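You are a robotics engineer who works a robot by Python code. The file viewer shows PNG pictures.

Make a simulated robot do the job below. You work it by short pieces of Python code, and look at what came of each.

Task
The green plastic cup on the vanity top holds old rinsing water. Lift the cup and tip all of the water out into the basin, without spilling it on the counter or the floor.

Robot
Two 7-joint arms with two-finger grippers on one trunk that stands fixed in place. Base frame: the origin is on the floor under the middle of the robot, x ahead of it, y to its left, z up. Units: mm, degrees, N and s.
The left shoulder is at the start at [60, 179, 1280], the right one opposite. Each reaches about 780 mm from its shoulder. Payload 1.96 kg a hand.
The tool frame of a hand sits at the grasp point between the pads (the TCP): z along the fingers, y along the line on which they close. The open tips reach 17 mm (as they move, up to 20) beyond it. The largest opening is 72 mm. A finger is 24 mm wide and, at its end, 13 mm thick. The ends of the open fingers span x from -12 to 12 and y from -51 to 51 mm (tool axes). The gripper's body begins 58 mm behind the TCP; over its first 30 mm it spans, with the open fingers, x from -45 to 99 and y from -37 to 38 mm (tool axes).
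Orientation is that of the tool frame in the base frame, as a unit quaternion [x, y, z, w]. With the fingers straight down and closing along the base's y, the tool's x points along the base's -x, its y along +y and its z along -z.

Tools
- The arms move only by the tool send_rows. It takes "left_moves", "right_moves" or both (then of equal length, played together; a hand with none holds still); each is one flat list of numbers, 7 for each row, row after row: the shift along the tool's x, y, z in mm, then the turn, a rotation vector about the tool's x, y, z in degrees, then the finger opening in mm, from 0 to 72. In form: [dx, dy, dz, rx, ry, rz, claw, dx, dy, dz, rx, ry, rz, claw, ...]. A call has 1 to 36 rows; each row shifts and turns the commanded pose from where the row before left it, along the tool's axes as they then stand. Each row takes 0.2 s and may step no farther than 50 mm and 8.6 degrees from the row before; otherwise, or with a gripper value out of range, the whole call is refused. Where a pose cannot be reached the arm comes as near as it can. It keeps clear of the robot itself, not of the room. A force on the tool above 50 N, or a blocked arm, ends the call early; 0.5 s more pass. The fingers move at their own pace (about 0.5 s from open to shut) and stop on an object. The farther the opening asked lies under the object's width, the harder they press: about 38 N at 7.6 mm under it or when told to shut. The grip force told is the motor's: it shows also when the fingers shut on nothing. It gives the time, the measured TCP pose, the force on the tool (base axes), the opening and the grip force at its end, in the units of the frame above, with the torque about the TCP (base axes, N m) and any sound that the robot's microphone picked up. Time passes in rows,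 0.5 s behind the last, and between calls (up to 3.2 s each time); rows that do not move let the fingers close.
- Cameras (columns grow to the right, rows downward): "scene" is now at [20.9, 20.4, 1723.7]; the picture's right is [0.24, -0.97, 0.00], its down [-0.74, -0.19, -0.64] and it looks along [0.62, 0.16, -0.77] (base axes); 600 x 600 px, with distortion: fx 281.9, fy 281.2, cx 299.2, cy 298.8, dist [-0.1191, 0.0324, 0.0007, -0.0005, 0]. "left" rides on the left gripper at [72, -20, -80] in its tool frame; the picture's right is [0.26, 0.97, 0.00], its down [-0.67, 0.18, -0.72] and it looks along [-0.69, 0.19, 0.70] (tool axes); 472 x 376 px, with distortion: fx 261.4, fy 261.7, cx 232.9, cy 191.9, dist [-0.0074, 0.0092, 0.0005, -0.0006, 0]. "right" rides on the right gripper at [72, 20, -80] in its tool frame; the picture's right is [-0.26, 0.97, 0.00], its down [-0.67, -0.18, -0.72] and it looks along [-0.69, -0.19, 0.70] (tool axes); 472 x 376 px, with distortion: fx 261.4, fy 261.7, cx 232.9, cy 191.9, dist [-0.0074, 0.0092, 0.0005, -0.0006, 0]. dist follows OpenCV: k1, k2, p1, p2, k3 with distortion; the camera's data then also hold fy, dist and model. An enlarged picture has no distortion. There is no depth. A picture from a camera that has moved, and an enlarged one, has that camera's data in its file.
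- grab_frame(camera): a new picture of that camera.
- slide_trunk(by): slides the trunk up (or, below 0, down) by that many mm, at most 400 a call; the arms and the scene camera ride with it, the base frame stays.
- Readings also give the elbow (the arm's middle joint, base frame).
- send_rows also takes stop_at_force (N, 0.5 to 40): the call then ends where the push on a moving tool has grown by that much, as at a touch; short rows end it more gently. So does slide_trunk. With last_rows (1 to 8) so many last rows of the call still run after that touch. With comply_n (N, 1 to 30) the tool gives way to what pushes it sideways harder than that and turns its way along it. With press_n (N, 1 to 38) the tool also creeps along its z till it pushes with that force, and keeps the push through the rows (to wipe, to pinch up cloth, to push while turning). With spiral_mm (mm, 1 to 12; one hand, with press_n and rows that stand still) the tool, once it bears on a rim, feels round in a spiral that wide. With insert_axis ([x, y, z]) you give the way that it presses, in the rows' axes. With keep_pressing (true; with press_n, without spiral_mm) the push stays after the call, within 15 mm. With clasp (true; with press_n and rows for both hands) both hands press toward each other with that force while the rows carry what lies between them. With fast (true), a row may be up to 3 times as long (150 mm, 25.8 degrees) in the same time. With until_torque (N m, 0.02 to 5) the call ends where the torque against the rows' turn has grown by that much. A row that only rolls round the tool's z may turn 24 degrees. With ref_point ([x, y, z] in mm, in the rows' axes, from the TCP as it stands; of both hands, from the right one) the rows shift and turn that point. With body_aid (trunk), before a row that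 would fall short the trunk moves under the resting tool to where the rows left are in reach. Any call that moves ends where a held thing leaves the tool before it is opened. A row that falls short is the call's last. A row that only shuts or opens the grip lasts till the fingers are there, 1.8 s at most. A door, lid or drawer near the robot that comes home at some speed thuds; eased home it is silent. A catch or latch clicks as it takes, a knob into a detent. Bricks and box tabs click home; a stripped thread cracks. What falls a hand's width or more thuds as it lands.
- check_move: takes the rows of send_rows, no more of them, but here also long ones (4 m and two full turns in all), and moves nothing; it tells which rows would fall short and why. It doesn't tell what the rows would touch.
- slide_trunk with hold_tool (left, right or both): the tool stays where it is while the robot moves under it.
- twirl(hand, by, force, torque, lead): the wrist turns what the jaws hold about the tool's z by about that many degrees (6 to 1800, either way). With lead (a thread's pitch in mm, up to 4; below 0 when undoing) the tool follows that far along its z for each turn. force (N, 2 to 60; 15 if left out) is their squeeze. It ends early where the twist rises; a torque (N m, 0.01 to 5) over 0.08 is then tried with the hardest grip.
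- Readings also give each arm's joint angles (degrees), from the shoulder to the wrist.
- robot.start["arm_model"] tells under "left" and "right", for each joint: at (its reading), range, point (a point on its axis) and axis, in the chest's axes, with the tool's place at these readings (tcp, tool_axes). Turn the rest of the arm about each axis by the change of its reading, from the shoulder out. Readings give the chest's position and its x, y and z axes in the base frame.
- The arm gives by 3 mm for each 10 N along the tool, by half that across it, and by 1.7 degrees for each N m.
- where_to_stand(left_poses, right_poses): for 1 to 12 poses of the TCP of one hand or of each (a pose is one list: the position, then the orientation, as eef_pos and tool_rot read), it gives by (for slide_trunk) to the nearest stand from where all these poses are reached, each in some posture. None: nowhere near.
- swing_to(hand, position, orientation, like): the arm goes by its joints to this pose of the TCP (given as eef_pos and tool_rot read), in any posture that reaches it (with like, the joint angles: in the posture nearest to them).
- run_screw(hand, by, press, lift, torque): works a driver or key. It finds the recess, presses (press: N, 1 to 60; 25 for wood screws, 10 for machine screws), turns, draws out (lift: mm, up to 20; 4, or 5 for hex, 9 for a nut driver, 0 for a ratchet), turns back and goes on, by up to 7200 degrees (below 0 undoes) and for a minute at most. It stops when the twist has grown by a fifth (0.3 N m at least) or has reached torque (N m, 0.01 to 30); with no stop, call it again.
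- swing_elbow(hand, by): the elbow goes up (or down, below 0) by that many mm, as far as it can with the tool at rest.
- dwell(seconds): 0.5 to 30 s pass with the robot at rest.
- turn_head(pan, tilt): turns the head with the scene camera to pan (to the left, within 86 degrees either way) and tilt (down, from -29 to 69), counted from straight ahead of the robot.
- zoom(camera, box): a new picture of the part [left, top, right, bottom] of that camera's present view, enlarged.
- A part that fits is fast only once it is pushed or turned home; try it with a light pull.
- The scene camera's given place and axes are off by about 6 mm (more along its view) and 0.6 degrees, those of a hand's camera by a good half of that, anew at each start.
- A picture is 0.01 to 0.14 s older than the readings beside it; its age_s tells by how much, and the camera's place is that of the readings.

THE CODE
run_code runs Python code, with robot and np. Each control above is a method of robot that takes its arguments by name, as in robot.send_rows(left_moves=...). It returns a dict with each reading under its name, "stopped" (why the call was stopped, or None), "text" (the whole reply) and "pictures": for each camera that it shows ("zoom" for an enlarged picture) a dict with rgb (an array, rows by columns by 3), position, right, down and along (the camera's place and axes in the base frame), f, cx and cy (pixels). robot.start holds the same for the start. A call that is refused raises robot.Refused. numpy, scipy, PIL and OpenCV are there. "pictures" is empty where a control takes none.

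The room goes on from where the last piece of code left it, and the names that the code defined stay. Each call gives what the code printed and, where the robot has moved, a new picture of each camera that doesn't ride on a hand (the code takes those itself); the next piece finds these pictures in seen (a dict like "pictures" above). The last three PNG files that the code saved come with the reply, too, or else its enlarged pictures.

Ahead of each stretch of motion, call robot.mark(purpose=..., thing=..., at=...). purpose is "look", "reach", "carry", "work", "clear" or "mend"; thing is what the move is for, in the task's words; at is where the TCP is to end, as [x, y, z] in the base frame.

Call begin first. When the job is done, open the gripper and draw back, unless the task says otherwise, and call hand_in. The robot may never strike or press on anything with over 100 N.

Request:
begin()

```text
The code runs in /workdir/runs/start0.
time: 0.0
left_eef_pos: [430.8, 433.2, 1245.0]
left_tool_rot: [0.0, 1.0, 0.0, 0.0]
left_contact_force: [1.0, 0.6, 0.1]
left_wrist_torque: [-0.02, -0.01, 0.01]
left_opening: 72.2
left_grasp_force: 0.0
left_joint angles: [-14.7, 50.7, -79.0, 86.5, -130.1, -83.7, 114.3]
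left_elbow: [274.0, 156.4, 1444.3]
right_eef_pos: [339.3, -215.0, 1207.2]
right_tool_rot: [0.001, 1.0, -0.001, 0.0]
right_contact_force: [0.3, 1.9, -0.3]
right_wrist_torque: [0.0, 0.01, 0.0]
right_opening: 71.9
right_grasp_force: 0.1
right_joint angles: [-8.7, -6.3, -15.9, 132.0, -2.1, 54.1, -5.8]
right_elbow: [64.1, -186.8, 1551.6]
trunk travel left (down, up): [-825.0, 165.0]
chest position: [1.4, 0.6, 1280.2]
chest axes: [[1.0, -0.0004, -0.0015], [0.0004, 1.0, -0.0004], [0.0015, 0.0004, 1.0]]
head pan, tilt: [14.2, 50.0]
at 0 s; pictures: scene
```

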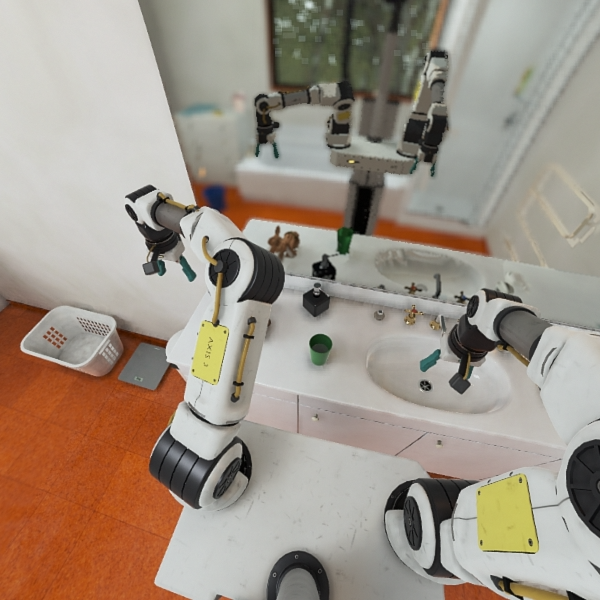

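```python
from PIL import Image
print(robot.start.keys())
print(robot.start['arm_model'])
s=robot.start['pictures']['scene']
print({k:v for k,v in s.items() if k!='rgb'})
z=robot.zoom(camera='scene',box=[270,290,370,390])
z1=z['pictures']['zoom']
print({k:v for k,v in z1.items() if k!='rgb'}, z1['rgb'].shape)
Image.fromarray(z1['rgb']).save('z1.png')
z=robot.zoom(camera='scene',box=[240,220,540,520]); z2=z['pictures']['zoom']
Image.fromarray(z2['rgb']).save('z2.png')
L0=robot.grab_frame(camera='left')['pictures']['left']
R0=robot.grab_frame(camera='right')['pictures']['right']
Image.fromarray(np.hstack([L0['rgb'],R0['rgb']])).resize((1888,752),Image.LANCZOS).save('h.png')
```

```text
dict_keys(['stopped', 'text', 'time', 'left_eef_pos', 'left_tool_rot', 'left_contact_force', 'left_wrist_torque', 'left_opening', 'left_grasp_force', 'left_joint angles', 'left_elbow', 'right_eef_pos', 'right_tool_rot', 'right_contact_force', 'right_wrist_torque', 'right_opening', 'right_grasp_force', 'right_joint angles', 'right_elbow', 'trunk travel left (down, up)', 'chest position', 'chest axes', 'head pan, tilt', 'pictures', 'arm_model'])
{'left': {'at': [-14.67, 50.7, -79.02, 86.49, -130.12, -83.7, 114.31], 'range': [[-129.0, 129.0], [-18.0, 155.0], [-147.0, 147.0], [2.0, 147.0], [-164.0, 164.0], [-115.0, 55.0], [-172.0, 172.0]], 'point': [[58.2, 178.1, -99.5], [58.1, 178.1, 0.5], [118.6, 162.2, 51.9], [272.5, 156.9, 166.8], [338.6, 238.9, 178.2], [426.1, 431.7, 155.3], [426.3, 431.7, 85.3]], 'axis': [[-0.0015, -0.0004, 1.0], [0.2533, 0.9674, 0.0007], [-0.7476, 0.1962, -0.6345], [-0.5545, 0.3415, 0.7589], [-0.4106, -0.9055, 0.1074], [0.9108, -0.4128, 0.0021], [-0.0028, -0.0013, 1.0]], 'slides': [False, False, False, False, False, False, False], 'tcp': [426.6, 431.9, -32.7], 'tool_axes':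 [[-1.0, 0.0012, -0.0028], [0.0012, 1.0, 0.0013], [0.0028, 0.0013, -1.0]]}, 'right': {'at': [-8.74, -6.29, -15.92, 131.99, -2.11, 54.06, -5.8], 'range': [[-129.0, 129.0], [-18.0, 155.0], [-147.0, 147.0], [2.0, 147.0], [-164.0, 164.0], [-115.0, 55.0], [-172.0, 172.0]], 'point': [[58.2, -179.0, -99.6], [58.1, -179.0, 0.4], [49.2, -180.4, 80.9], [62.5, -188.0, 272.4], [163.3, -199.5, 241.7], [335.0, -217.0, 117.1], [335.1, -217.0, 47.1]], 'axis': [[0.0015, 0.0004, -1.0], [-0.152, 0.9884, 0.0001], [-0.1098, -0.017, 0.9938], [0.1233, 0.9919, 0.0306], [0.8065, -0.0822, -0.5855], [0.102, 0.9948, 0.0008], [0.0019, 0.0006, -1.0]], 'slides': [False, False, False, False, False, False, False], 'tcp': [335.3, -216.9, -70.9], 'tool_axes': [[-1.0, 0.0009, -0.0019], [0.0009, 1.0, 0.0006], [0.0019, 0.0006, -1.0]]}}
{'position': array([  20.9,   20.4, 1723.7]), 'right': array([ 0.2444, -0.9697,  0.    ]), 'down': array([-0.7441, -0.1875, -0.6412]), 'along': array([ 0.6217,  0.1567, -0.7674]), 'f': 281.9, 'cx': 299.2, 'cy': 298.8, 'fy': 281.2, 'dist': array([-0.1191,  0.0324,  0.0007, -0.0005,  0.    ]), 'model': 'radial', 'age_s': 0.033}
{'position': array([  20.9,   20.4, 1723.7]), 'right': array([ 0.2444, -0.9697,  0.    ]), 'down': array([-0.7441, -0.1875, -0.6412]), 'along': array([ 0.6217,  0.1567, -0.7674]), 'f': 1656.1, 'cx': 174.6, 'cy': 52.2, 'age_s': 0.033} (600, 600, 3)
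at 0 s; pictures: z1.png, z2.png, h.png
```

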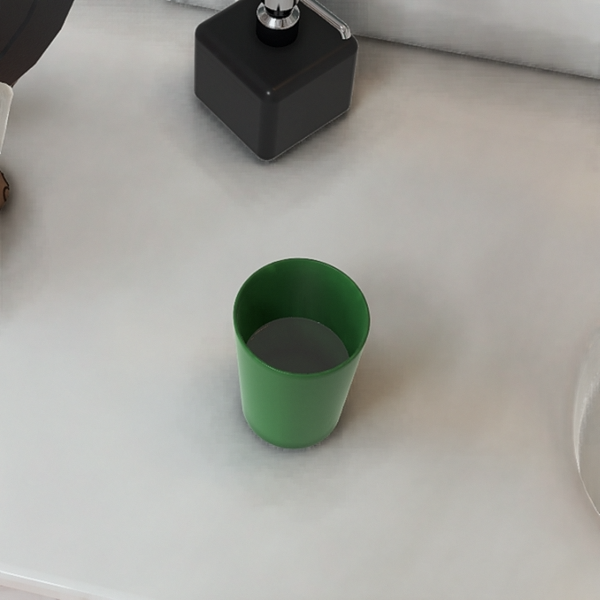

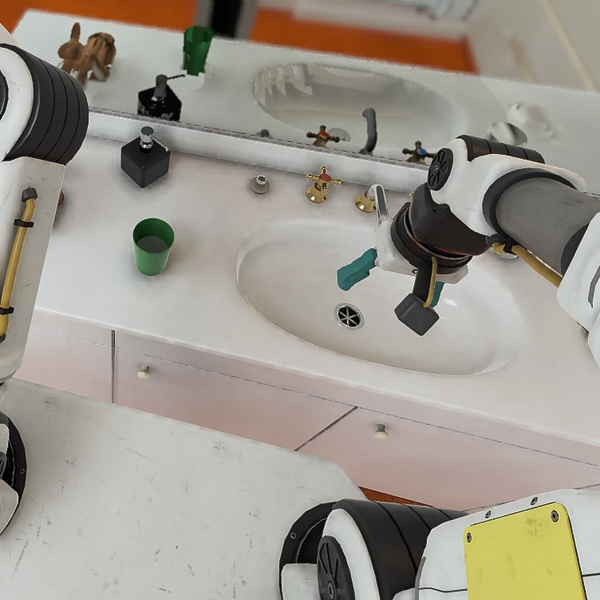

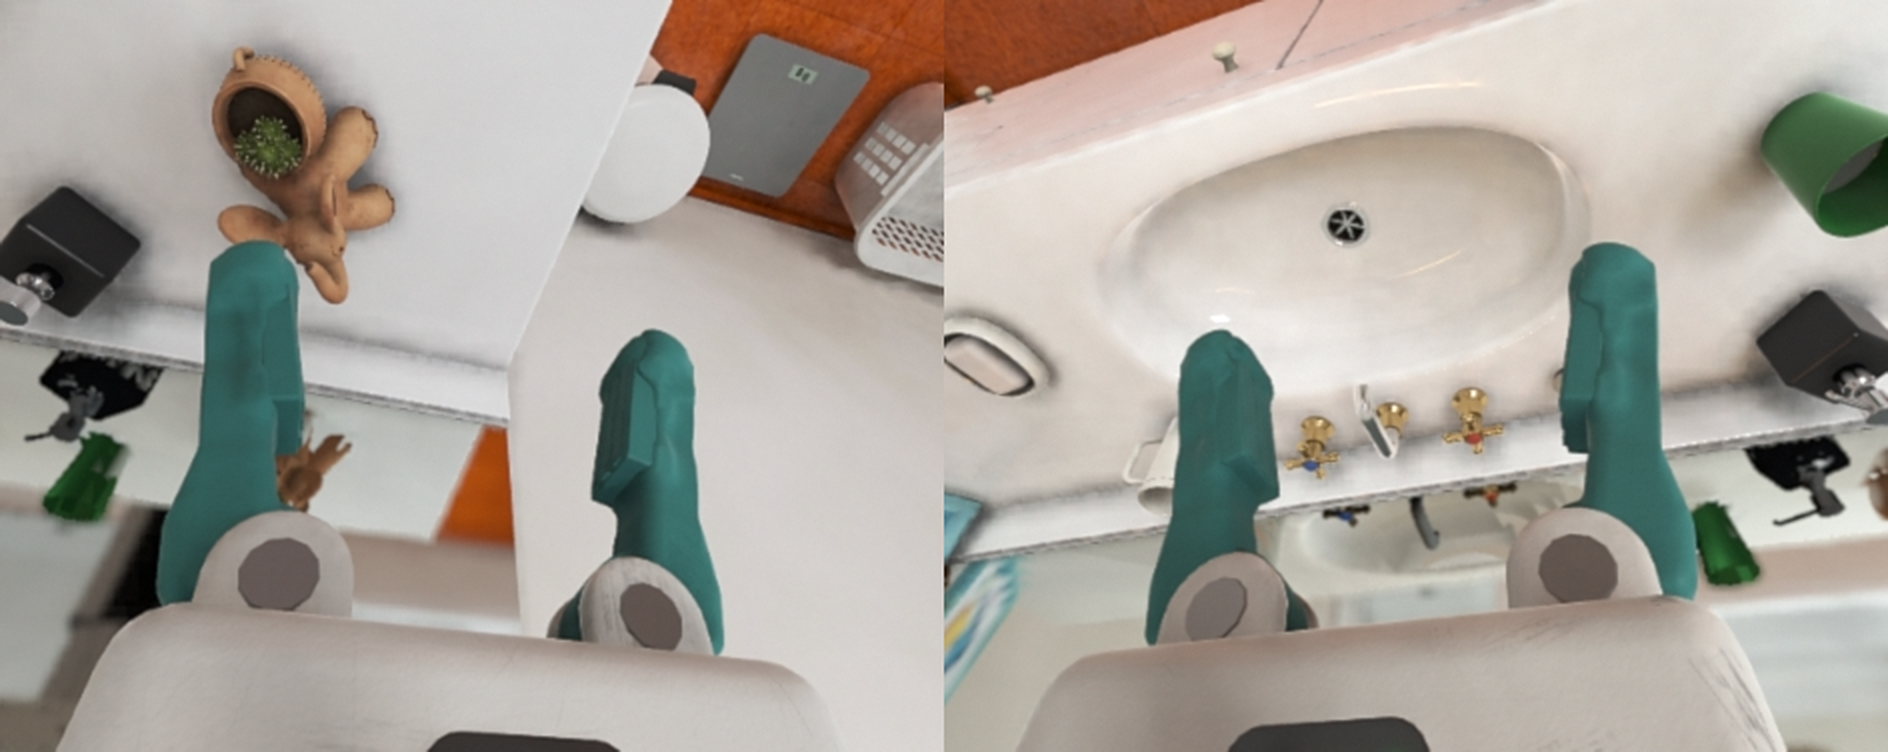

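```python
import cv2
from scipy.spatial.transform import Rotation as Rot
def info(p): return {k:v for k,v in p.items() if k!='rgb'}
def ray(p,u,v):
    fx=p['f']; fy=p.get('fy',fx)
    if 'dist' in p and p['dist'] is not None:
        K=np.array([[fx,0,p['cx']],[0,fy,p['cy']],[0,0,1.]])
        x,y=cv2.undistortPoints(np.array([[[u,v]]],float),K,np.array(p['dist'],float))[0,0]
    else:
        x=(u-p['cx'])/fx;y=(v-p['cy'])/fy
    d=np.array(p['right'])*x+np.array(p['down'])*y+np.array(p['along'])
    return np.array(p['position'],float),d/np.linalg.norm(d)
def proj(p,P):
    P=np.atleast_2d(P).astype(float)
    Rm=np.array([p['right'],p['down'],p['along']])
    Q=(P-np.array(p['position']))@Rm.T
    fx=p['f']; fy=p.get('fy',fx)
    K=np.array([[fx,0,p['cx']],[0,fy,p['cy']],[0,0,1.]])
    d=np.array(p['dist'],float) if p.get('dist') is not None else np.zeros(5)
    return cv2.projectPoints(Q,np.zeros(3),np.zeros(3),K,d)[0][:,0]
def tri(*rays):
    A=np.zeros((3,3));b=np.zeros(3)
    for o,d in rays:
        M=np.eye(3)-np.outer(d,d);A+=M;b+=M@o
    P=np.linalg.solve(A,b)
    return P,[float(np.linalg.norm(np.cross(P-o,d))) for o,d in rays]
def onz(p,u,v,z):
    o,d=ray(p,u,v);return o+d*(z-o[2])/d[2]
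print(info(R0));print(info(L0))
zr=robot.zoom(camera='right',box=[372,30,472,130])['pictures']['zoom']
Image.fromarray(zr['rgb']).save('zr.png'); print(info(zr),zr['rgb'].shape)
zr2=robot.zoom(camera='right',box=[60,20,340,260])['pictures']['zoom']
Image.fromarray(zr2['rgb']).save('zr2.png'); print(info(zr2),zr2['rgb'].shape)
zs2=robot.zoom(camera='scene',box=[350,290,530,470])['pictures']['zoom']
Image.fromarray(zs2['rgb']).save('zs2.png')
```

```text
{'position': array([ 266.6, -197.3, 1288.8]), 'right': array([ 0.264 ,  0.9645, -0.0012]), 'down': array([ 0.6759, -0.1841,  0.7136]), 'along': array([ 0.6882, -0.1892, -0.7005]), 'f': 261.4, 'cx': 232.9, 'cy': 191.9, 'fy': 261.7, 'dist': array([-0.0074,  0.0092,  0.0005, -0.0006,  0.    ]), 'model': 'radial', 'age_s': 0.046}
{'position': array([ 359.9,  412.2, 1324.6]), 'right': array([-0.2603,  0.9655,  0.0012]), 'down': array([0.6753, 0.1813, 0.7149]), 'along': array([ 0.6901,  0.1869, -0.6993]), 'f': 261.4, 'cx': 232.9, 'cy': 191.9, 'fy': 261.7, 'dist': array([-0.0074,  0.0092,  0.0005, -0.0006,  0.    ]), 'model': 'radial', 'age_s': 0.051}
{'position': array([ 266.6, -197.3, 1288.8]), 'right': array([ 0.264 ,  0.9645, -0.0012]), 'down': array([ 0.6759, -0.1841,  0.7136]), 'along': array([ 0.6882, -0.1892, -0.7005]), 'f': 982.7, 'cx': -434.5, 'cy': 609.3, 'age_s': 0.046} (376, 472, 3)
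{'position': array([ 266.6, -197.3, 1288.8]), 'right': array([ 0.264 ,  0.9645, -0.0012]), 'down': array([ 0.6759, -0.1841,  0.7136]), 'along': array([ 0.6882, -0.1892, -0.7005]), 'f': 409.4, 'cx': 287.2, 'cy': 269.5, 'age_s': 0.046} (376, 472, 3)
at 0 s; pictures: zr.png, zr2.png, zs2.png
```

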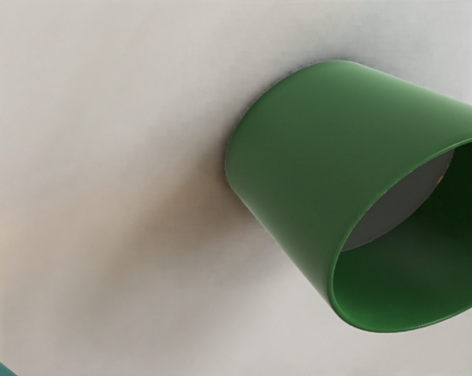

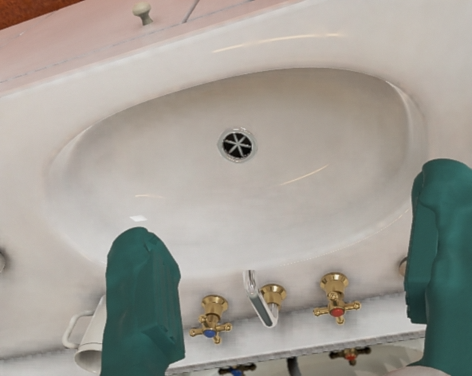

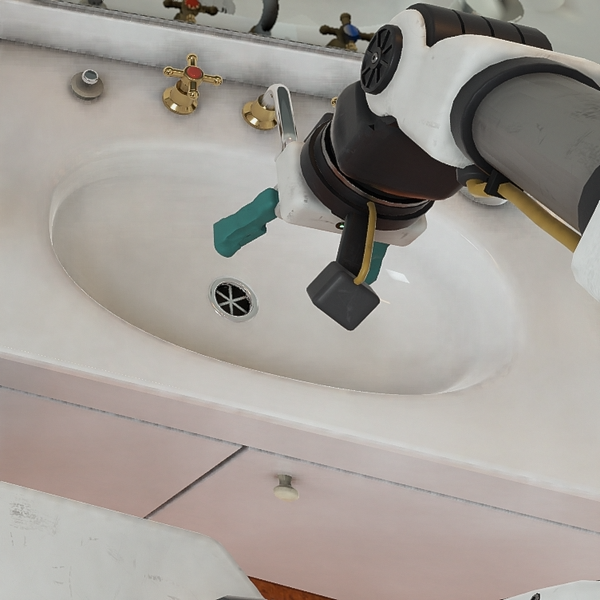

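```python
print('drain',tri(ray(zs2,233,298),ray(zr2,237,145)))
print('red',tri(ray(zs2,194,73),ray(zr2,337,311)))
print('knob',tri(ray(zs2,286,492),ray(zr2,142,10)))
print('door gap',tri(ray(zs2,246,447),ray(zr2,184,23)))
print('spout tip',tri(ray(zs2,290,145),ray(zr2,249,271)))
# fit cup
def gmask(img):
    h=cv2.cvtColor(img,cv2.COLOR_RGB2HSV)
    return ((h[...,0]>40)&(h[...,0]<90)&(h[...,1]>60)).astype(np.uint8)
def outline(p):
    m=gmask(p['rgb'])
    n,l,st,_=cv2.connectedComponentsWithStats(m)
    k=1+np.argmax(st[1:,4])
    c=max(cv2.findContours((l==k).astype(np.uint8),cv2.RETR_EXTERNAL,cv2.CHAIN_APPROX_NONE)[0],key=len)[:,0]
    hull=cv2.convexHull(c)
    H,W=m.shape
    keep=[q for q in c if abs(cv2.pointPolygonTest(hull,(float(q[0]),float(q[1])),True))<2.5 and 1<q[0]<W-2 and 1<q[1]<H-2]
    return np.array(keep,float)
o1=outline(z1);o2=outline(zr)
th=np.linspace(0,2*np.pi,180,endpoint=False)
def cone(x):
    cx,cy,z0,h,r0,r1=x
    a=np.c_[cx+r0*np.cos(th),cy+r0*np.sin(th),z0+0*th]
    b=np.c_[cx+r1*np.cos(th),cy+r1*np.sin(th),z0+h+0*th]
    return a,b
def res(x,views):
    a,b=cone(x);out=[]
    for p,o in views:
        uv=proj(p,np.vstack([a,b])).astype(np.float32)
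        hull=cv2.convexHull(uv)
        out+= [cv2.pointPolygonTest(hull,(float(q[0]),float(q[1])),True)-0.5 for q in o[::3]]
    return np.array(out)
from scipy.optimize import least_squares
print(tri(ray(z1,301,316),ray(zr,440,230)))
P=tri(ray(z1,301,316),ray(zr,440,230))[0]
f=least_squares(res,[P[0],P[1],P[2]-100,100,27,35],args=([(z1,o1),(zr,o2)],),diff_step=1e-3,loss='soft_l1',x_scale=1)
print(f.x,np.std(f.fun))
cupfit=f.x
ims=[]
for p in (z1,zr):
    im=p['rgb'].copy()
    for c in cone(f.x):
        for q in proj(p,c)[::3]: cv2.circle(im,(int(round(q[0])),int(round(q[1]))),1,(255,0,0),-1)
    ims.append(im)
Image.fromarray(ims[0]).save('a.png');Image.fromarray(ims[1]).save('b.png')
```

```text
drain (array([ 593.48144904, -382.32454549,  615.35602804]), [3.3933630362386835, 3.393363036238459])
red (array([ 725.55363212, -245.11205334,  917.6810786 ]), [6.743196723026804, 6.743196723026866])
knob (array([ 372.18929946, -458.29669117,  559.03594237]), [1.5164457151624042, 1.516445715162388])
door gap (array([ 392.99079058, -386.7398894 ,  623.36582137]), [0.11384901095990281, 0.11384901095969405])
spout tip (array([ 707.18258478, -383.36005017,  828.22509046]), [1.2914767010361126, 1.2914767010361563])
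(array([499.04734978,  67.87000738, 936.82912021]), [5.108725480578964, 5.108725480578854])
[507.9201676   70.02551587 835.75497932 104.40834602  28.83343683
  36.78269177] 10.34048755586088
at 0 s; pictures: a.png, b.png
```

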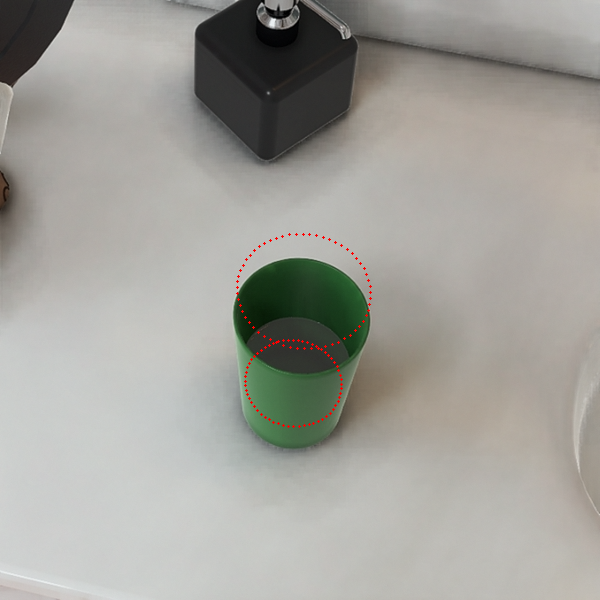

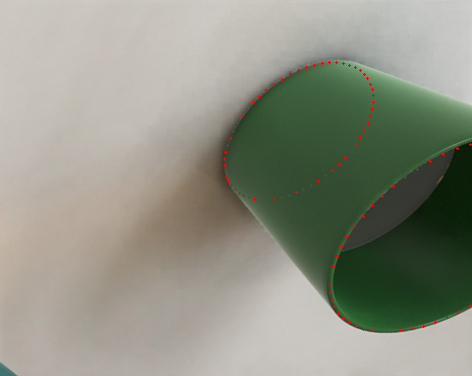

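```python
zl=robot.zoom(camera='left',box=[0,80,110,180])['pictures']['zoom']
zr3=robot.zoom(camera='right',box=[372,130,472,230])['pictures']['zoom']
zs3=robot.zoom(camera='scene',box=[266,250,366,350])['pictures']['zoom']
Image.fromarray(np.hstack([zl['rgb'],zr3['rgb']])).resize((1888,752),Image.LANCZOS).save('a.png')
Image.fromarray(zs3['rgb']).resize((1200,1200),Image.LANCZOS).save('b.png')
zs4=robot.zoom(camera='scene',box=[120,200,220,300])['pictures']['zoom']
zs5=robot.zoom(camera='scene',box=[400,310,500,410])['pictures']['zoom']
Image.fromarray(np.hstack([zs4['rgb'],zs5['rgb']])).save('c.png')
for n,(u,v) in dict(left=(50,220),lf=(75,285),f1=(150,335),f2=(250,372),f3=(400,395),right=(520,320),b1=(120,160),b2=(230,160),edge1=(0,352),edge2=(600,497)).items():
    print(n,onz(zs2,u,v,832).round())
for n,(u,v) in dict(r=(50,175),f1=(120,112),f2=(200,83),f3=(310,68),f4=(385,82),l=(420,140),b1=(350,250),b2=(230,275),e1=(0,97),e2=(300,2)).items():
    print(n,onz(zr2,u,v,832).round())
```

```text
left [525. -97. 832.]
lf [ 451. -132.  832.]
f1 [ 414. -215.  832.]
f2 [ 399. -318.  832.]
f3 [ 413. -467.  832.]
right [ 530. -608.  832.]
b1 [ 630. -174.  832.]
b2 [ 663. -308.  832.]
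edge1 [356. -60. 832.]
edge2 [ 359. -637.  832.]
r [ 467. -570.  832.]
f1 [ 417. -437.  832.]
f2 [ 411. -336.  832.]
f3 [ 427. -217.  832.]
f4 [ 463. -142.  832.]
l [ 543. -108.  832.]
b1 [ 700. -217.  832.]
b2 [ 703. -413.  832.]
e1 [ 366. -557.  832.]
e2 [ 366. -212.  832.]
at 0 s; pictures: a.png, b.png, c.png
```

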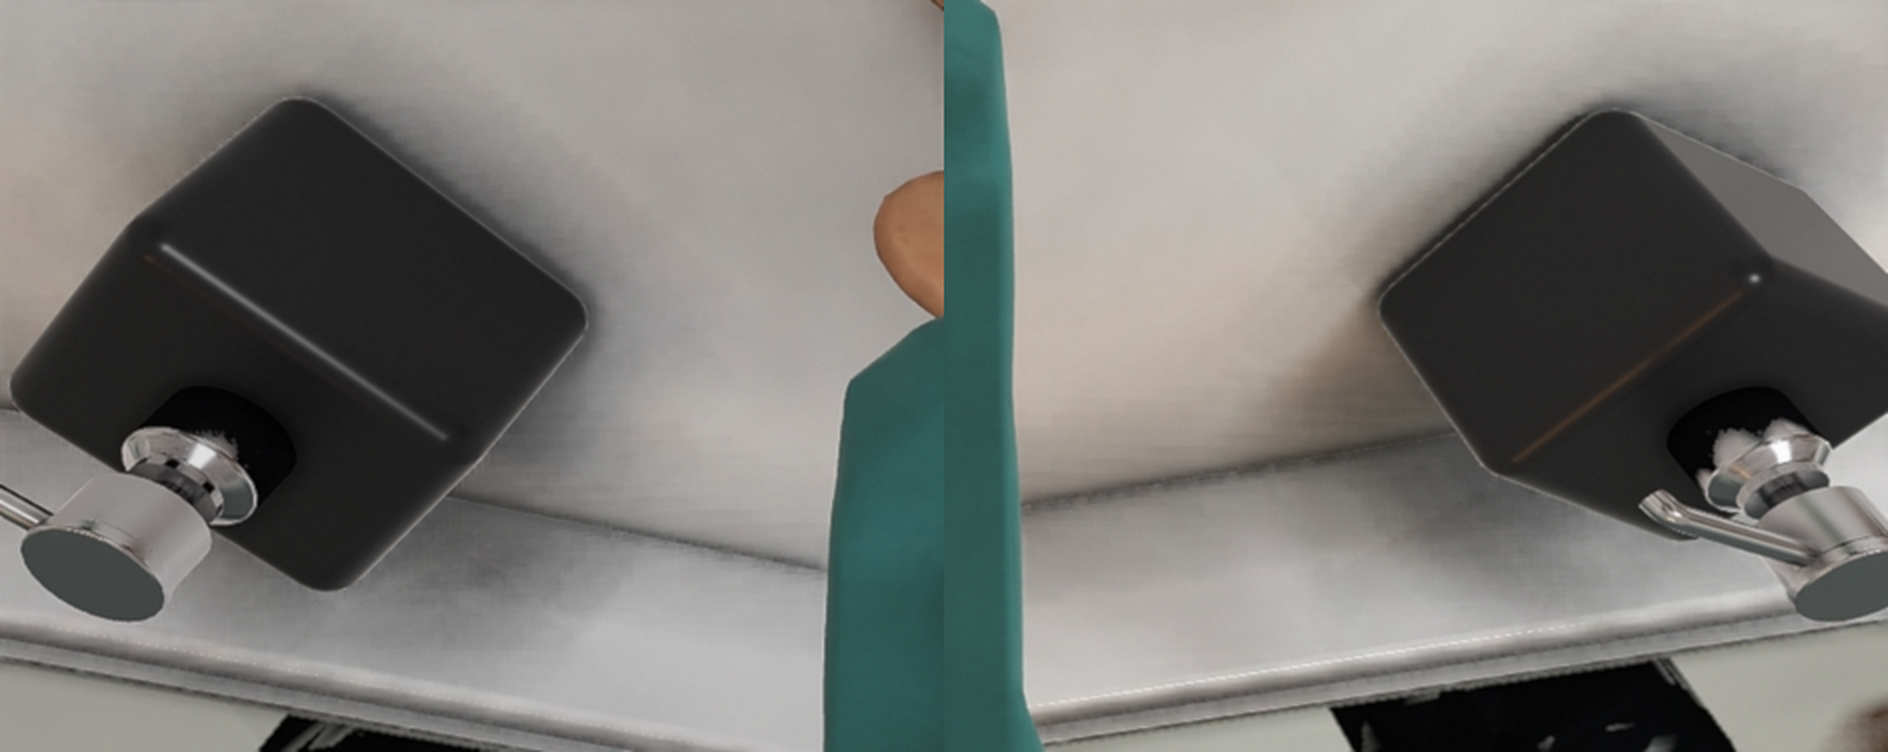

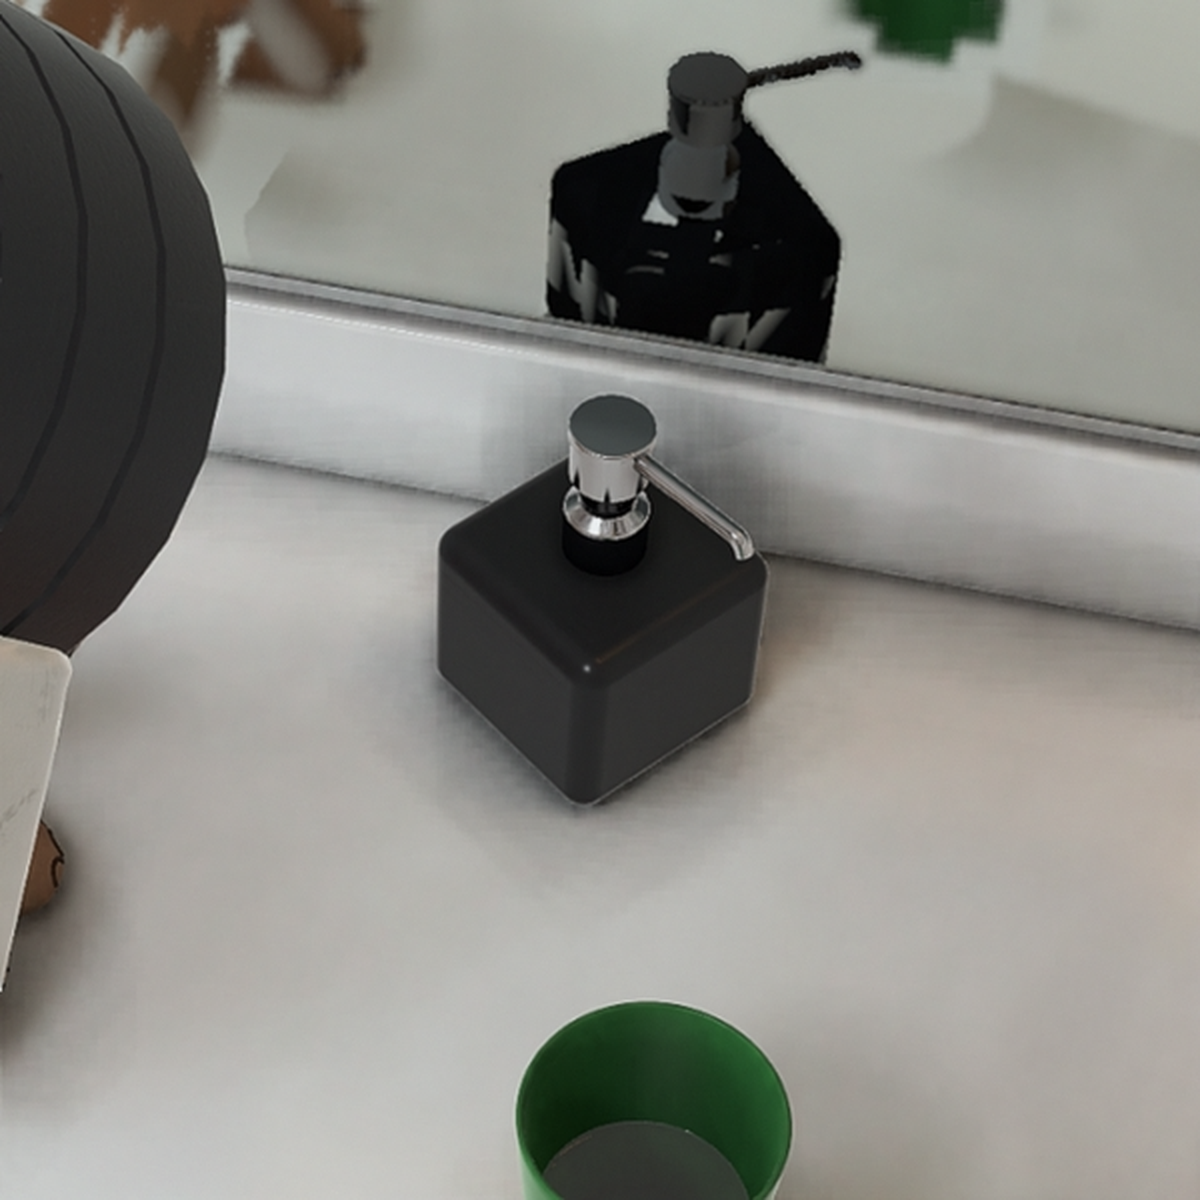

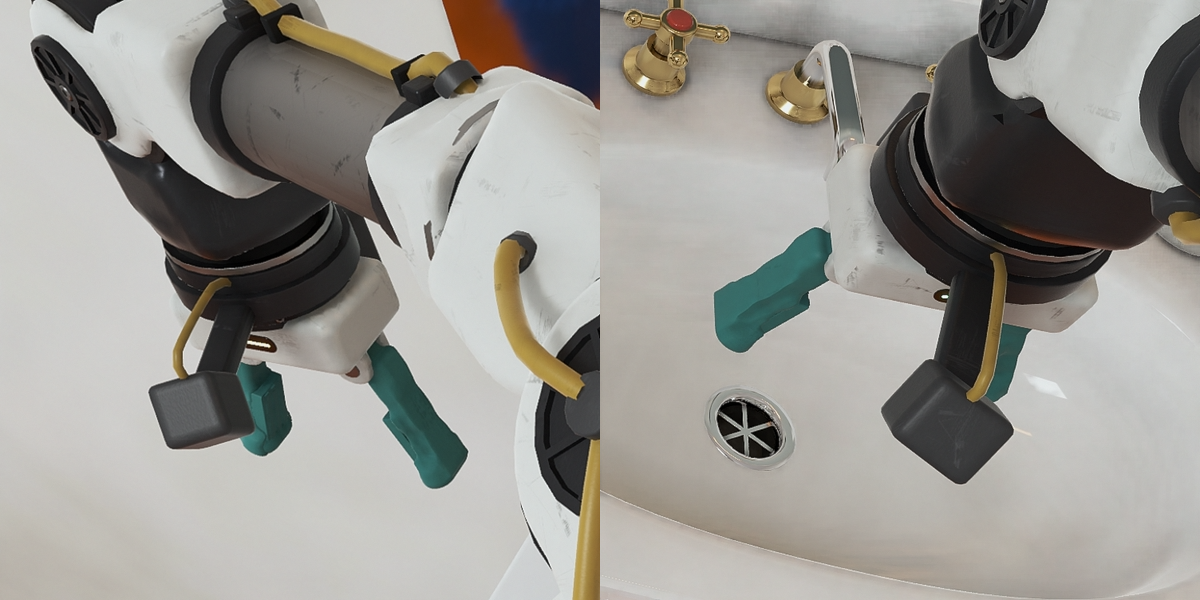

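```python
h2=lambda u,v:((u+.5)/2-.5,(v+.5)/2-.5)
a=ray(zl,*h2(93,574));b=ray(zr3,*h2(1858-944,584));c=ray(zs3,*h2(612,425))
print('pump',tri(a,b),tri(a,c),tri(b,c),tri(a,b,c))
a=ray(zl,*h2(298,98));b=ray(zr3,*h2(1612-944,110));c=ray(zs3,*h2(584,803))
print('corner',tri(a,b),tri(a,c),tri(b,c),tri(a,b,c))
AM=robot.start['arm_model']
def fk(side,q,dz=0,full=False):
    m=AM[side];T=np.eye(4);pts=[]
    for i in range(7):
        ax=np.array(m['axis'][i]);ax=ax/np.linalg.norm(ax);p=np.array(m['point'][i])
        pts.append((T@np.r_[p,1])[:3])
        R_=cv2.Rodrigues(ax*np.radians(q[i]-m['at'][i]))[0]
        A=np.eye(4);A[:3,:3]=R_;A[:3,3]=p-R_@p
        T=T@A
    off=np.array([1.4+3,0.6+1,1280.2-2+dz])
    P=(T@np.r_[m['tcp'],1])[:3]+off
    Rm=T[:3,:3]@np.array(m['tool_axes']).T
    if full: return P,Rm,np.array(pts)+off
    return P,Rm
def ik(side,P,Rm,q0,dz=0,w=0.02):
    rg=np.array(AM[side]['range']);lo=rg[:,0]+3;hi=rg[:,1]-3
    q0=np.clip(q0,lo+1e-3,hi-1e-3)
    def r(q):
        p,R_=fk(side,q,dz)
        return np.r_[p-P,3*np.degrees(cv2.Rodrigues(R_@Rm.T)[0][:,0]),w*(q-q0)]
    f=least_squares(r,q0,bounds=(lo,hi),max_nfev=60)
    return f.x,np.linalg.norm(f.fun[:6])
def toolR(yaw,pitch,up=True):
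    y,p=np.radians([yaw,pitch])
    z=np.array([np.cos(y)*np.cos(p),np.sin(y)*np.cos(p),-np.sin(p)])
    x=np.array([np.cos(y)*np.sin(p),np.sin(y)*np.sin(p),np.cos(p)])
    if not up:x=-x
    return np.c_[x,np.cross(z,x),z]
np.set_printoptions(suppress=True,precision=2,linewidth=160)
for sd in ('left','right'): print(fk(sd,AM[sd]['at'],full=True))
```

```text
pump (array([717.56007173, 117.61748327, 980.37042627]), [1.2472732911643403, 1.2472732911643833]) (array([703.39479939, 125.2016745 , 985.05064758]), [5.282117470735868, 5.282117470736049]) (array([715.36845087, 122.79035168, 974.91055487]), [8.072737238514962, 8.072737238514884]) (array([712.5012705 , 120.77257265, 979.4340556 ]), [3.1190563739505714, 6.800397642215825, 9.598284666871013])
corner (array([665.36659091, 112.27421614, 858.38635134]), [0.7674131802012483, 0.7674131802012564]) (array([655.48691544, 116.82711052, 860.24438285]), [6.525421424091655, 6.525421424091743]) (array([662.68366194, 116.3098937 , 851.72737172]), [7.6033612320787505, 7.603361232078715]) (array([661.00253145, 114.33714083, 856.79745372]), [3.947723618908022, 5.762064956738856, 9.617626977584218])
(array([ 431. ,  433.5, 1245.5]), array([[-1.,  0.,  0.],
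       [ 0.,  1.,  0.],
       [-0.,  0., -1.]]), array([[  62.6,  179.7, 1178.7],
       [  62.5,  179.7, 1278.7],
       [ 123. ,  163.8, 1330.1],
       [ 276.9,  158.5, 1445. ],
       [ 343. ,  240.5, 1456.4],
       [ 430.5,  433.3, 1433.5],
       [ 430.7,  433.3, 1363.5]]))
(array([ 339.7, -215.3, 1207.3]), array([[-1.,  0.,  0.],
       [ 0.,  1.,  0.],
       [-0.,  0., -1.]]), array([[  62.6, -177.4, 1178.6],
       [  62.5, -177.4, 1278.6],
       [  53.6, -178.8, 1359.1],
       [  66.9, -186.4, 1550.6],
       [ 167.7, -197.9, 1519.9],
       [ 339.4, -215.4, 1395.3],
       [ 339.5, -215.4, 1325.3]]))
at 0 s; pictures: none, as the robot has not moved
```

```python
cup=np.array([497.7,58.7,855.])
G=cup+[0,0,47]
rng=np.random.default_rng(0)
for sd,yaws in (('right',[0,20,40,60,80]),('left',[-60,-40,-20,0,20])):
    for yaw in yaws:
        Rm=toolR(yaw,20);sols=[]
        rg=np.array(AM[sd]['range']);qa=np.array(AM[sd]['at'])
        for k in range(14):
            q0=qa.copy()
            if k: q0[4:]=rng.uniform(rg[4:,0],rg[4:,1])
            q,e=ik(sd,G,Rm,q0)
            if e<2:
                q,e=ik(sd,G,Rm,q)
                sols.append((np.linalg.norm(q-qa),q))
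        sols.sort(key=lambda t:t[0])
        last=None
        for d,q in sols:
            if last is None or np.abs(q-last).max()>60:
                print(sd,yaw,round(d),q.round(),fk(sd,q,full=True)[2][3].round());last=q
```

```text
right 0 167 [ -60.   87.  -18.   88. -123.   52.    6.] [ 207.   52. 1260.]
right 0 236 [ -69.   91.  -27.   88.   63.  -45. -169.] [ 174.   68. 1245.]
right 0 238 [-16.  90.  26.  88.  23. -77. 154.] [ 317.  -86. 1246.]
right 0 292 [-105.  128.  -64.   88.  161.   -2.  149.] [  38.   28. 1101.]
right 20 198 [ -73.   96.  -36.   94. -146.   52.   38.] [ 161.   70. 1221.]
right 20 221 [ -64.   91.  -28.   94.   30.  -57. -152.] [ 196.   57. 1244.]
right 20 225 [ 10.  99.  39.  94. -15. -67. 136.] [ 325. -202. 1209.]
right 20 228 [ -46.   84.  -12.   94.   21.  -64. -169.] [ 257.   13. 1272.]
right 20 229 [ -3.  90.  27.  94.  -5. -69. 150.] [ 331. -146. 1246.]
right 20 236 [ 38. 130.  60.  94. 146.  52. -81.] [ 236. -274. 1092.]
right 20 237 [-22.  84.  10.  94.   7. -69. 169.] [ 312.  -70. 1273.]
right 40 190 [ 13.  93.  32.  94. 143.  52. -32.] [ 328. -218. 1234.]
right 40 224 [ -47.   88.  -23.   94.   -3.  -71. -156.] [ 258.   11. 1256.]
right 40 225 [ 10.  92.  30.  94. -35. -53. 151.] [ 330. -208. 1240.]
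right 40 229 [ -33.   84.  -10.   94.  -12.  -69. -169.] [ 294.  -34. 1273.]
right 40 232 [ -4.  86.  17.  94. -28. -61. 165.] [ 333. -148. 1266.]
right 40 247 [ -98.  137.  -64.   94. -143.   52.   87.] [  70.   -2. 1070.]
right 60 163 [  7.  88.  21.  86. 115.  49.  -4.] [ 333. -197. 1254.]
right 60 187 [ 47. 126.  64.  86.  -2.   5.  53.] [ 229. -310. 1108.]
right 60 229 [ -42.   92.  -29.   86.  -25.  -79. -151.] [ 275.  -12. 1239.]
right 60 246 [ 21.  96.  36.  86. -77. -35. 169.] [ 318. -253. 1222.]
right 80 149 [10. 93. 24. 71. 74. 48. 22.] [ 329. -210. 1233.]
right 80 238 [ -34.   96.  -32.   71.  -46.  -85. -149.] [ 294.  -46. 1220.]
left -60 286 [ -50.  116.  -56.   88.   -1.  -99. -128.] [ 235.   18. 1144.]
left -60 306 [23. 87. 18. 88. 96. 52.  3.] [ 317.  275. 1261.]
left -40 144 [ 13.  84.  12.  99. -47. -62. 169.] [ 329.  234. 1273.]
left -40 290 [ -65.  116.  -50.   99.   18.  -83. -119.] [ 184.  -21. 1140.]
left -40 340 [ 27.  89.  24.  99. 125.  52. -21.] [ 309.  292. 1253.]
left -20 160 [  6.  85.  15. 103. -18. -72. 162.] [ 334.  201. 1270.]
left -20 301 [ -69.  105.  -41.  103.   28.  -66. -126.] [ 176.  -48. 1183.]
left -20 380 [ 47. 108.  43. 103. 142.  52. -58.] [ 250.  344. 1171.]
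left 0 161 [ -99.  124.  -52.  102. -132.   23.   78.] [  58.  -35. 1112.]
left 0 180 [ 14.  94.  31. 102.  -3. -80. 145.] [ 326.  229. 1231.]
left 0 238 [-124.  148.  -54.  102.  -14.  -13.  -12.] [  15.   60. 1039.]
left 0 322 [ -76.  102.  -39.  102.   49.  -44. -135.] [ 148.  -66. 1198.]
left 20 141 [-101.  126.  -59.   94. -151.   -9.  106.] [  50.  -30. 1105.]
left 20 181 [-77.  99. -39.  94. -90.  30.  13.] [ 143.  -71. 1209.]
left 20 208 [-20.  85.  13.  94.  44. -77. 169.] [ 315.   78. 1270.]
left 20 322 [-97. 120. -56.  94. 161.  -8. 148.] [  64.  -46. 1126.]
left 20 365 [ -67.   92.  -30.   94.   80.  -41. -169.] [ 185.  -60. 1239.]
at 0 s; pictures: none, as the robot has not moved
```

```python
qa=np.array(AM['right']['at'])
for yaw in (60,68):
    Rg=toolR(yaw,19)
    pre=G-95*Rg[:,2]
    for q0 in ([7,88,21,86,115,49,-4],[25,95,35,88,95,35,0],[35,105,48,88,70,20,10]):
        q,e=ik('right',pre,Rg,np.array(q0,float));q2,e2=ik('right',G,Rg,q)
        q3,e3=ik('right',[520,-280,930],toolR(28,19),q2)
        print(yaw,q.round(),round(e,1),q2.round(),round(e2,1),q3.round(),round(e3,1),fk('right',q,full=True)[2][3].round())
Rg=toolR(65,19);pre=G-95*Rg[:,2]
qp,e=ik('right',pre,Rg,np.array([28,92,30,90,90,38,0.]))
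print(qp,e,pre)
for t in np.linspace(0,1,11):
    p,R_,pts=fk('right',qa+(qp-qa)*t,full=True);print(p.round(),R_[:,2],pts[5].round(),pts[3].round())
print(robot.where_to_stand(right_poses=[list(pre)+list(Rot.from_matrix(Rg).as_quat()),list(G)+list(Rot.from_matrix(Rg).as_quat())])['text'])
```

```text
60 [ 23.  81.  21. 104. 106.  52. -10.] 0.0 [ 12.  91.  26.  86. 110.  45.  -7.] 0.0 [ 50.  82.  18.  92. 103.  52.   2.] 0.0 [ 317. -273. 1289.]
60 [ 36.  87.  31. 104.  97.  40. -14.] 0.0 [ 23.  98.  37.  86. 100.  35. -11.] 0.0 [55. 84. 23. 92. 98. 47.  1.] 0.0 [ 292. -323. 1262.]
60 [ 57. 104.  47. 104.  69.  16.  -7.] 0.0 [ 39. 114.  55.  86.  73.  15.  -9.] 0.0 [74. 97. 43. 92. 74. 27.  3.] 0.0 [ 224. -377. 1189.]
68 [22. 81. 19. 97. 92. 52.  2.] 0.0 [11. 91. 24. 81. 96. 46.  5.] 0.0 [ 50.  82.  18.  92. 103.  52.   2.] 0.0 [ 319. -269. 1288.]
68 [31. 85. 28. 97. 83. 44.  3.] 0.0 [18. 95. 33. 81. 86. 38.  5.] 0.0 [54. 84. 22. 92. 99. 48.  1.] 0.0 [ 304. -303. 1272.]
68 [44. 94. 40. 97. 62. 30. 10.] 0.0 [ 30. 105.  46.  81.  65.  26.  11.] 0.0 [70. 93. 38. 92. 82. 32.  1.] 0.0 [ 269. -349. 1233.]
[36.72 87.88 32.44 99.75 83.29 37.89 -2.54] 0.001832970508834568 [459.74 -22.71 932.93]
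[ 340. -215. 1207.] [ 0.  0. -1.] [ 339. -215. 1395.] [  67. -186. 1551.]
[ 354. -197. 1177.] [-0.06  0.09 -0.99] [ 366. -213. 1364.] [ 111. -181. 1546.]
[ 367. -177. 1142.] [-0.11  0.19 -0.98] [ 388. -213. 1326.] [ 154. -182. 1535.]
[ 376. -156. 1106.] [-0.15  0.31 -0.94] [ 404. -215. 1283.] [ 195. -190. 1516.]
[ 385. -133. 1071.] [-0.16  0.44 -0.88] [ 415. -216. 1237.] [ 230. -203. 1491.]
[ 392. -110. 1038.] [-0.15  0.57 -0.81] [ 419. -217. 1189.] [ 260. -222. 1461.]
[ 400.  -86. 1008.] [-0.1   0.69 -0.72] [ 418. -216. 1143.] [ 282. -243. 1426.]
[410. -64. 984.] [-0.01  0.79 -0.61] [ 413. -212. 1099.] [ 296. -266. 1387.]
[424. -45. 964.] [ 0.11  0.86 -0.51] [ 404. -205. 1059.] [ 302. -288. 1346.]
[441. -30. 947.] [ 0.25  0.88 -0.41] [ 394. -196. 1024.] [ 300. -308. 1303.]
[460. -23. 933.] [ 0.4   0.86 -0.33] [ 385. -184.  994.] [ 291. -325. 1260.]
by: -100.0
at 0 s; pictures: scene
```

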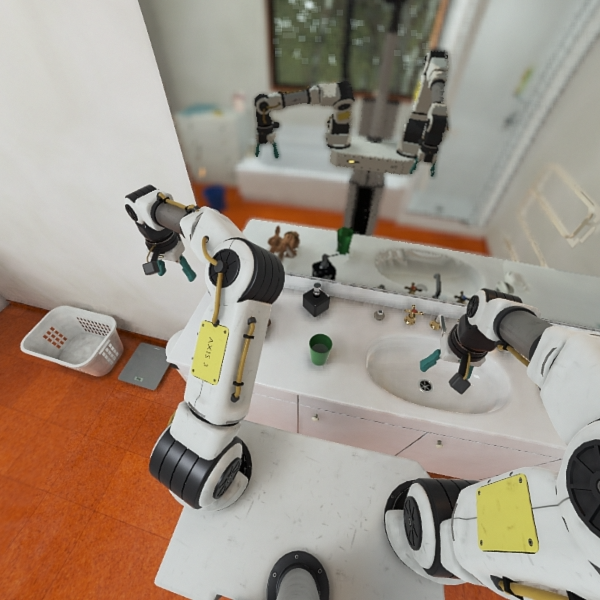

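```python
def pose(r): return np.array(r['right_eef_pos'],float),Rot.from_quat(r['right_tool_rot']).as_matrix()
def mkrows(P0,R0_,poses,claw):
    out=[]
    for i,(P,Rm) in enumerate(poses):
        d=R0_.T@(P-P0);rv=Rot.from_matrix(R0_.T@Rm).as_rotvec(degrees=True)
        out+= [float(v) for v in np.r_[d,rv,claw if np.isscalar(claw) else claw[i]]]
        P0,R0_=P,Rm
    return out
def steps(rows):
    a=np.array(rows).reshape(-1,7);return len(a),np.linalg.norm(a[:,:3],axis=1).max().round(1),np.linalg.norm(a[:,3:6],axis=1).max().round(1)
def pq(P,Rm): return [float(v) for v in np.r_[P,Rot.from_matrix(Rm).as_quat()]]
Ps,Rs=pose(robot.start)
path=[fk('right',qa+(qp-qa)*t) for t in np.linspace(0,1,21)[1:]]
rows=mkrows(Ps,Rs,path+[(G,Rg),(G+[0,0,40],Rg),(np.array([520,-280,930.]),toolR(30,19)),(np.array([520,-300,945.]),toolR(30,19)@Rot.from_euler('z',140,degrees=True).as_matrix())],72)
print(steps(rows[:140]))
print(robot.check_move(right_moves=rows)['text'])
for P,Rm in ((pre,Rg),(G,Rg),(np.array([520,-280,930.]),toolR(30,19))):
    print(robot.where_to_stand(right_poses=[pq(P,Rm)])['text'])
```

```text
(20, np.float64(21.6), np.float64(8.7))
every row is in reach
by: 0.0
by: -100.0
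by: 0.0
at 0 s; pictures: scene
```

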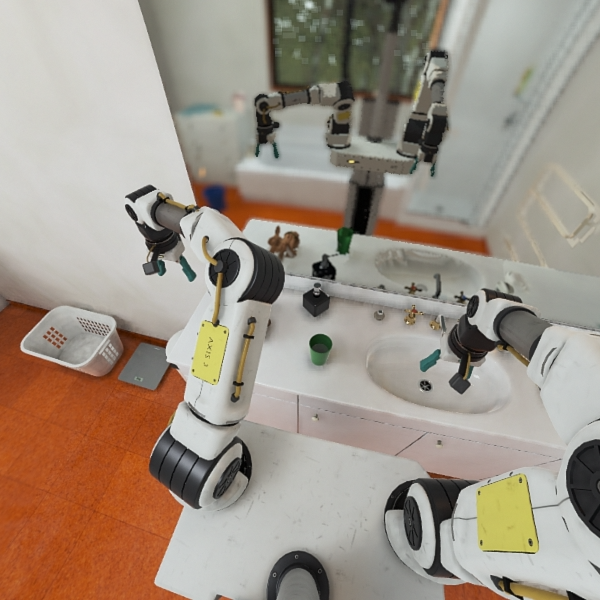

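```python
robot.mark(purpose='reach',thing='green plastic cup',at=[float(v) for v in G])
r=robot.swing_to(hand='right',position=pq(pre,Rg)[:3],orientation=pq(pre,Rg)[3:],like=[float(v) for v in qp])
print(r['text'])
R1=robot.grab_frame(camera='right')['pictures']['right']
Image.fromarray(R1['rgb']).resize((1416,1128),Image.LANCZOS).save('a.png')
```

```text
time: 3.5
left_eef_pos: [430.6, 433.2, 1245.1]
left_tool_rot: [0.0, 1.0, 0.0, -0.001]
left_contact_force: [0.1, -0.1, 0.8]
left_wrist_torque: [-0.03, -0.02, 0.02]
left_opening: 72.2
left_grasp_force: 0.1
left_joint angles: [-14.7, 50.5, -79.2, 86.6, -130.3, -83.8, 114.2]
left_elbow: [272.8, 156.5, 1445.6]
right_eef_pos: [459.5, -23.5, 933.0]
right_tool_rot: [0.687, 0.437, 0.489, -0.313]
right_contact_force: [0.5, 0.7, -0.9]
right_wrist_torque: [0.01, -0.02, 0.02]
right_opening: 71.9
right_grasp_force: 0.1
right_joint angles: [37.3, 88.3, 33.2, 99.8, 82.9, 37.2, -2.7]
right_elbow: [287.6, -323.5, 1259.6]
trunk travel left (down, up): [-825.0, 165.0]
chest position: [2.8, 0.1, 1278.5]
chest axes: [[1.0, 0.0, -0.0022], [0.0, 1.0, -0.0002], [0.0022, 0.0002, 1.0]]
head pan, tilt: [14.2, 50.0]
at 4 s; pictures: scene, a.png
```

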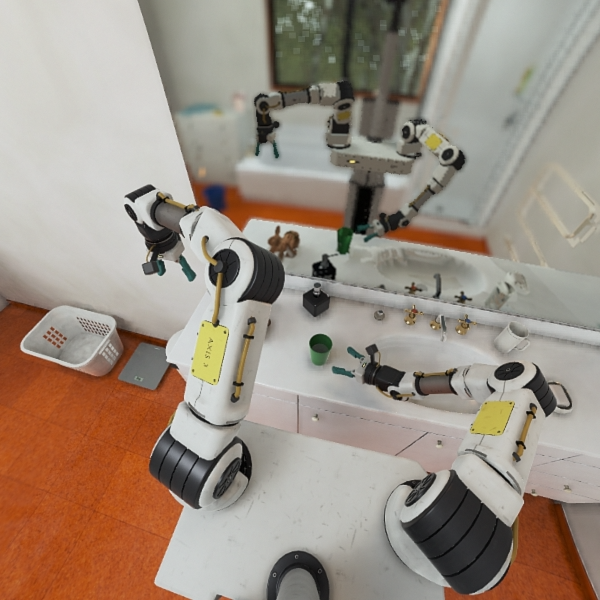

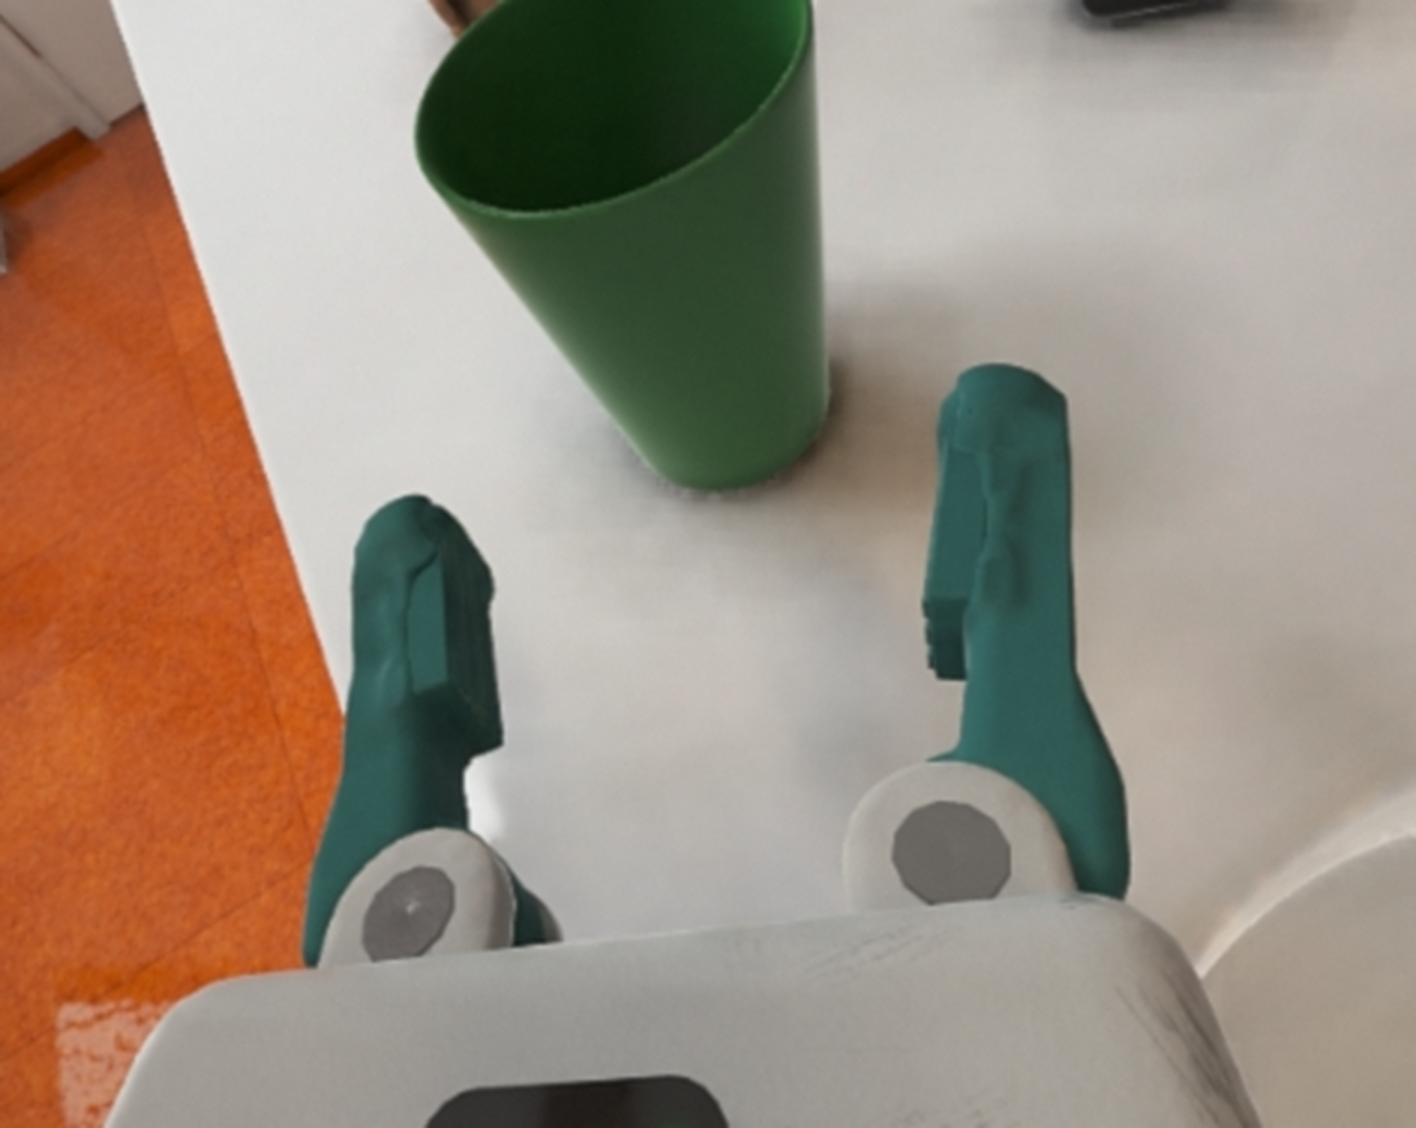

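```python
zc=robot.zoom(camera='right',box=[95,0,320,180])['pictures']['zoom']
o3=outline(zc)
def fit(views,x0):
    x0=np.array(x0,float)
    def jac(x):
        return np.array([(res(x+e*0.05,views)-res(x-e*0.05,views))/0.1 for e in np.eye(6)]).T
    return least_squares(lambda x:res(x,views),x0,jac=jac,loss='soft_l1')
f=fit([(zr,o2),(zc,o3)],[497.7,58.7,855,100,27.6,35.2]);print(f.x,np.std(f.fun))
P1,Rm1=pose(r)
print('cup grasp pt in tool',Rm1.T@(f.x[:3]+[0,0,47]-P1))
im=zc['rgb'].copy()
for c in cone(f.x):
    for q in proj(zc,c)[::3]: cv2.circle(im,(int(round(q[0])),int(round(q[1]))),1,(255,0,0),-1)
Image.fromarray(im).resize((944,752)).save('a.png')
zfl=robot.zoom(camera='right',box=[90,160,215,260])['pictures']['zoom']
zfr=robot.zoom(camera='right',box=[265,130,390,230])['pictures']['zoom']
ims=[]
for p in (zfl,zfr):
    im=cv2.resize(p['rgb'],None,fx=2,fy=2,interpolation=cv2.INTER_CUBIC)
    im=(255*(im/255.)**0.6).astype(np.uint8)
    ims.append(im)
Image.fromarray(np.hstack(ims)).save('b.png')
zs6=robot.zoom(camera='scene',box=[295,305,395,405])['pictures']['zoom']
Image.fromarray(zs6['rgb']).save('c.png')
```

```text
[492.01  51.56 862.82  90.21  25.95  35.94] 7.128447755068105
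cup grasp pt in tool [ 4.72 -2.15 84.86]
at 4 s; pictures: a.png, b.png, c.png
```

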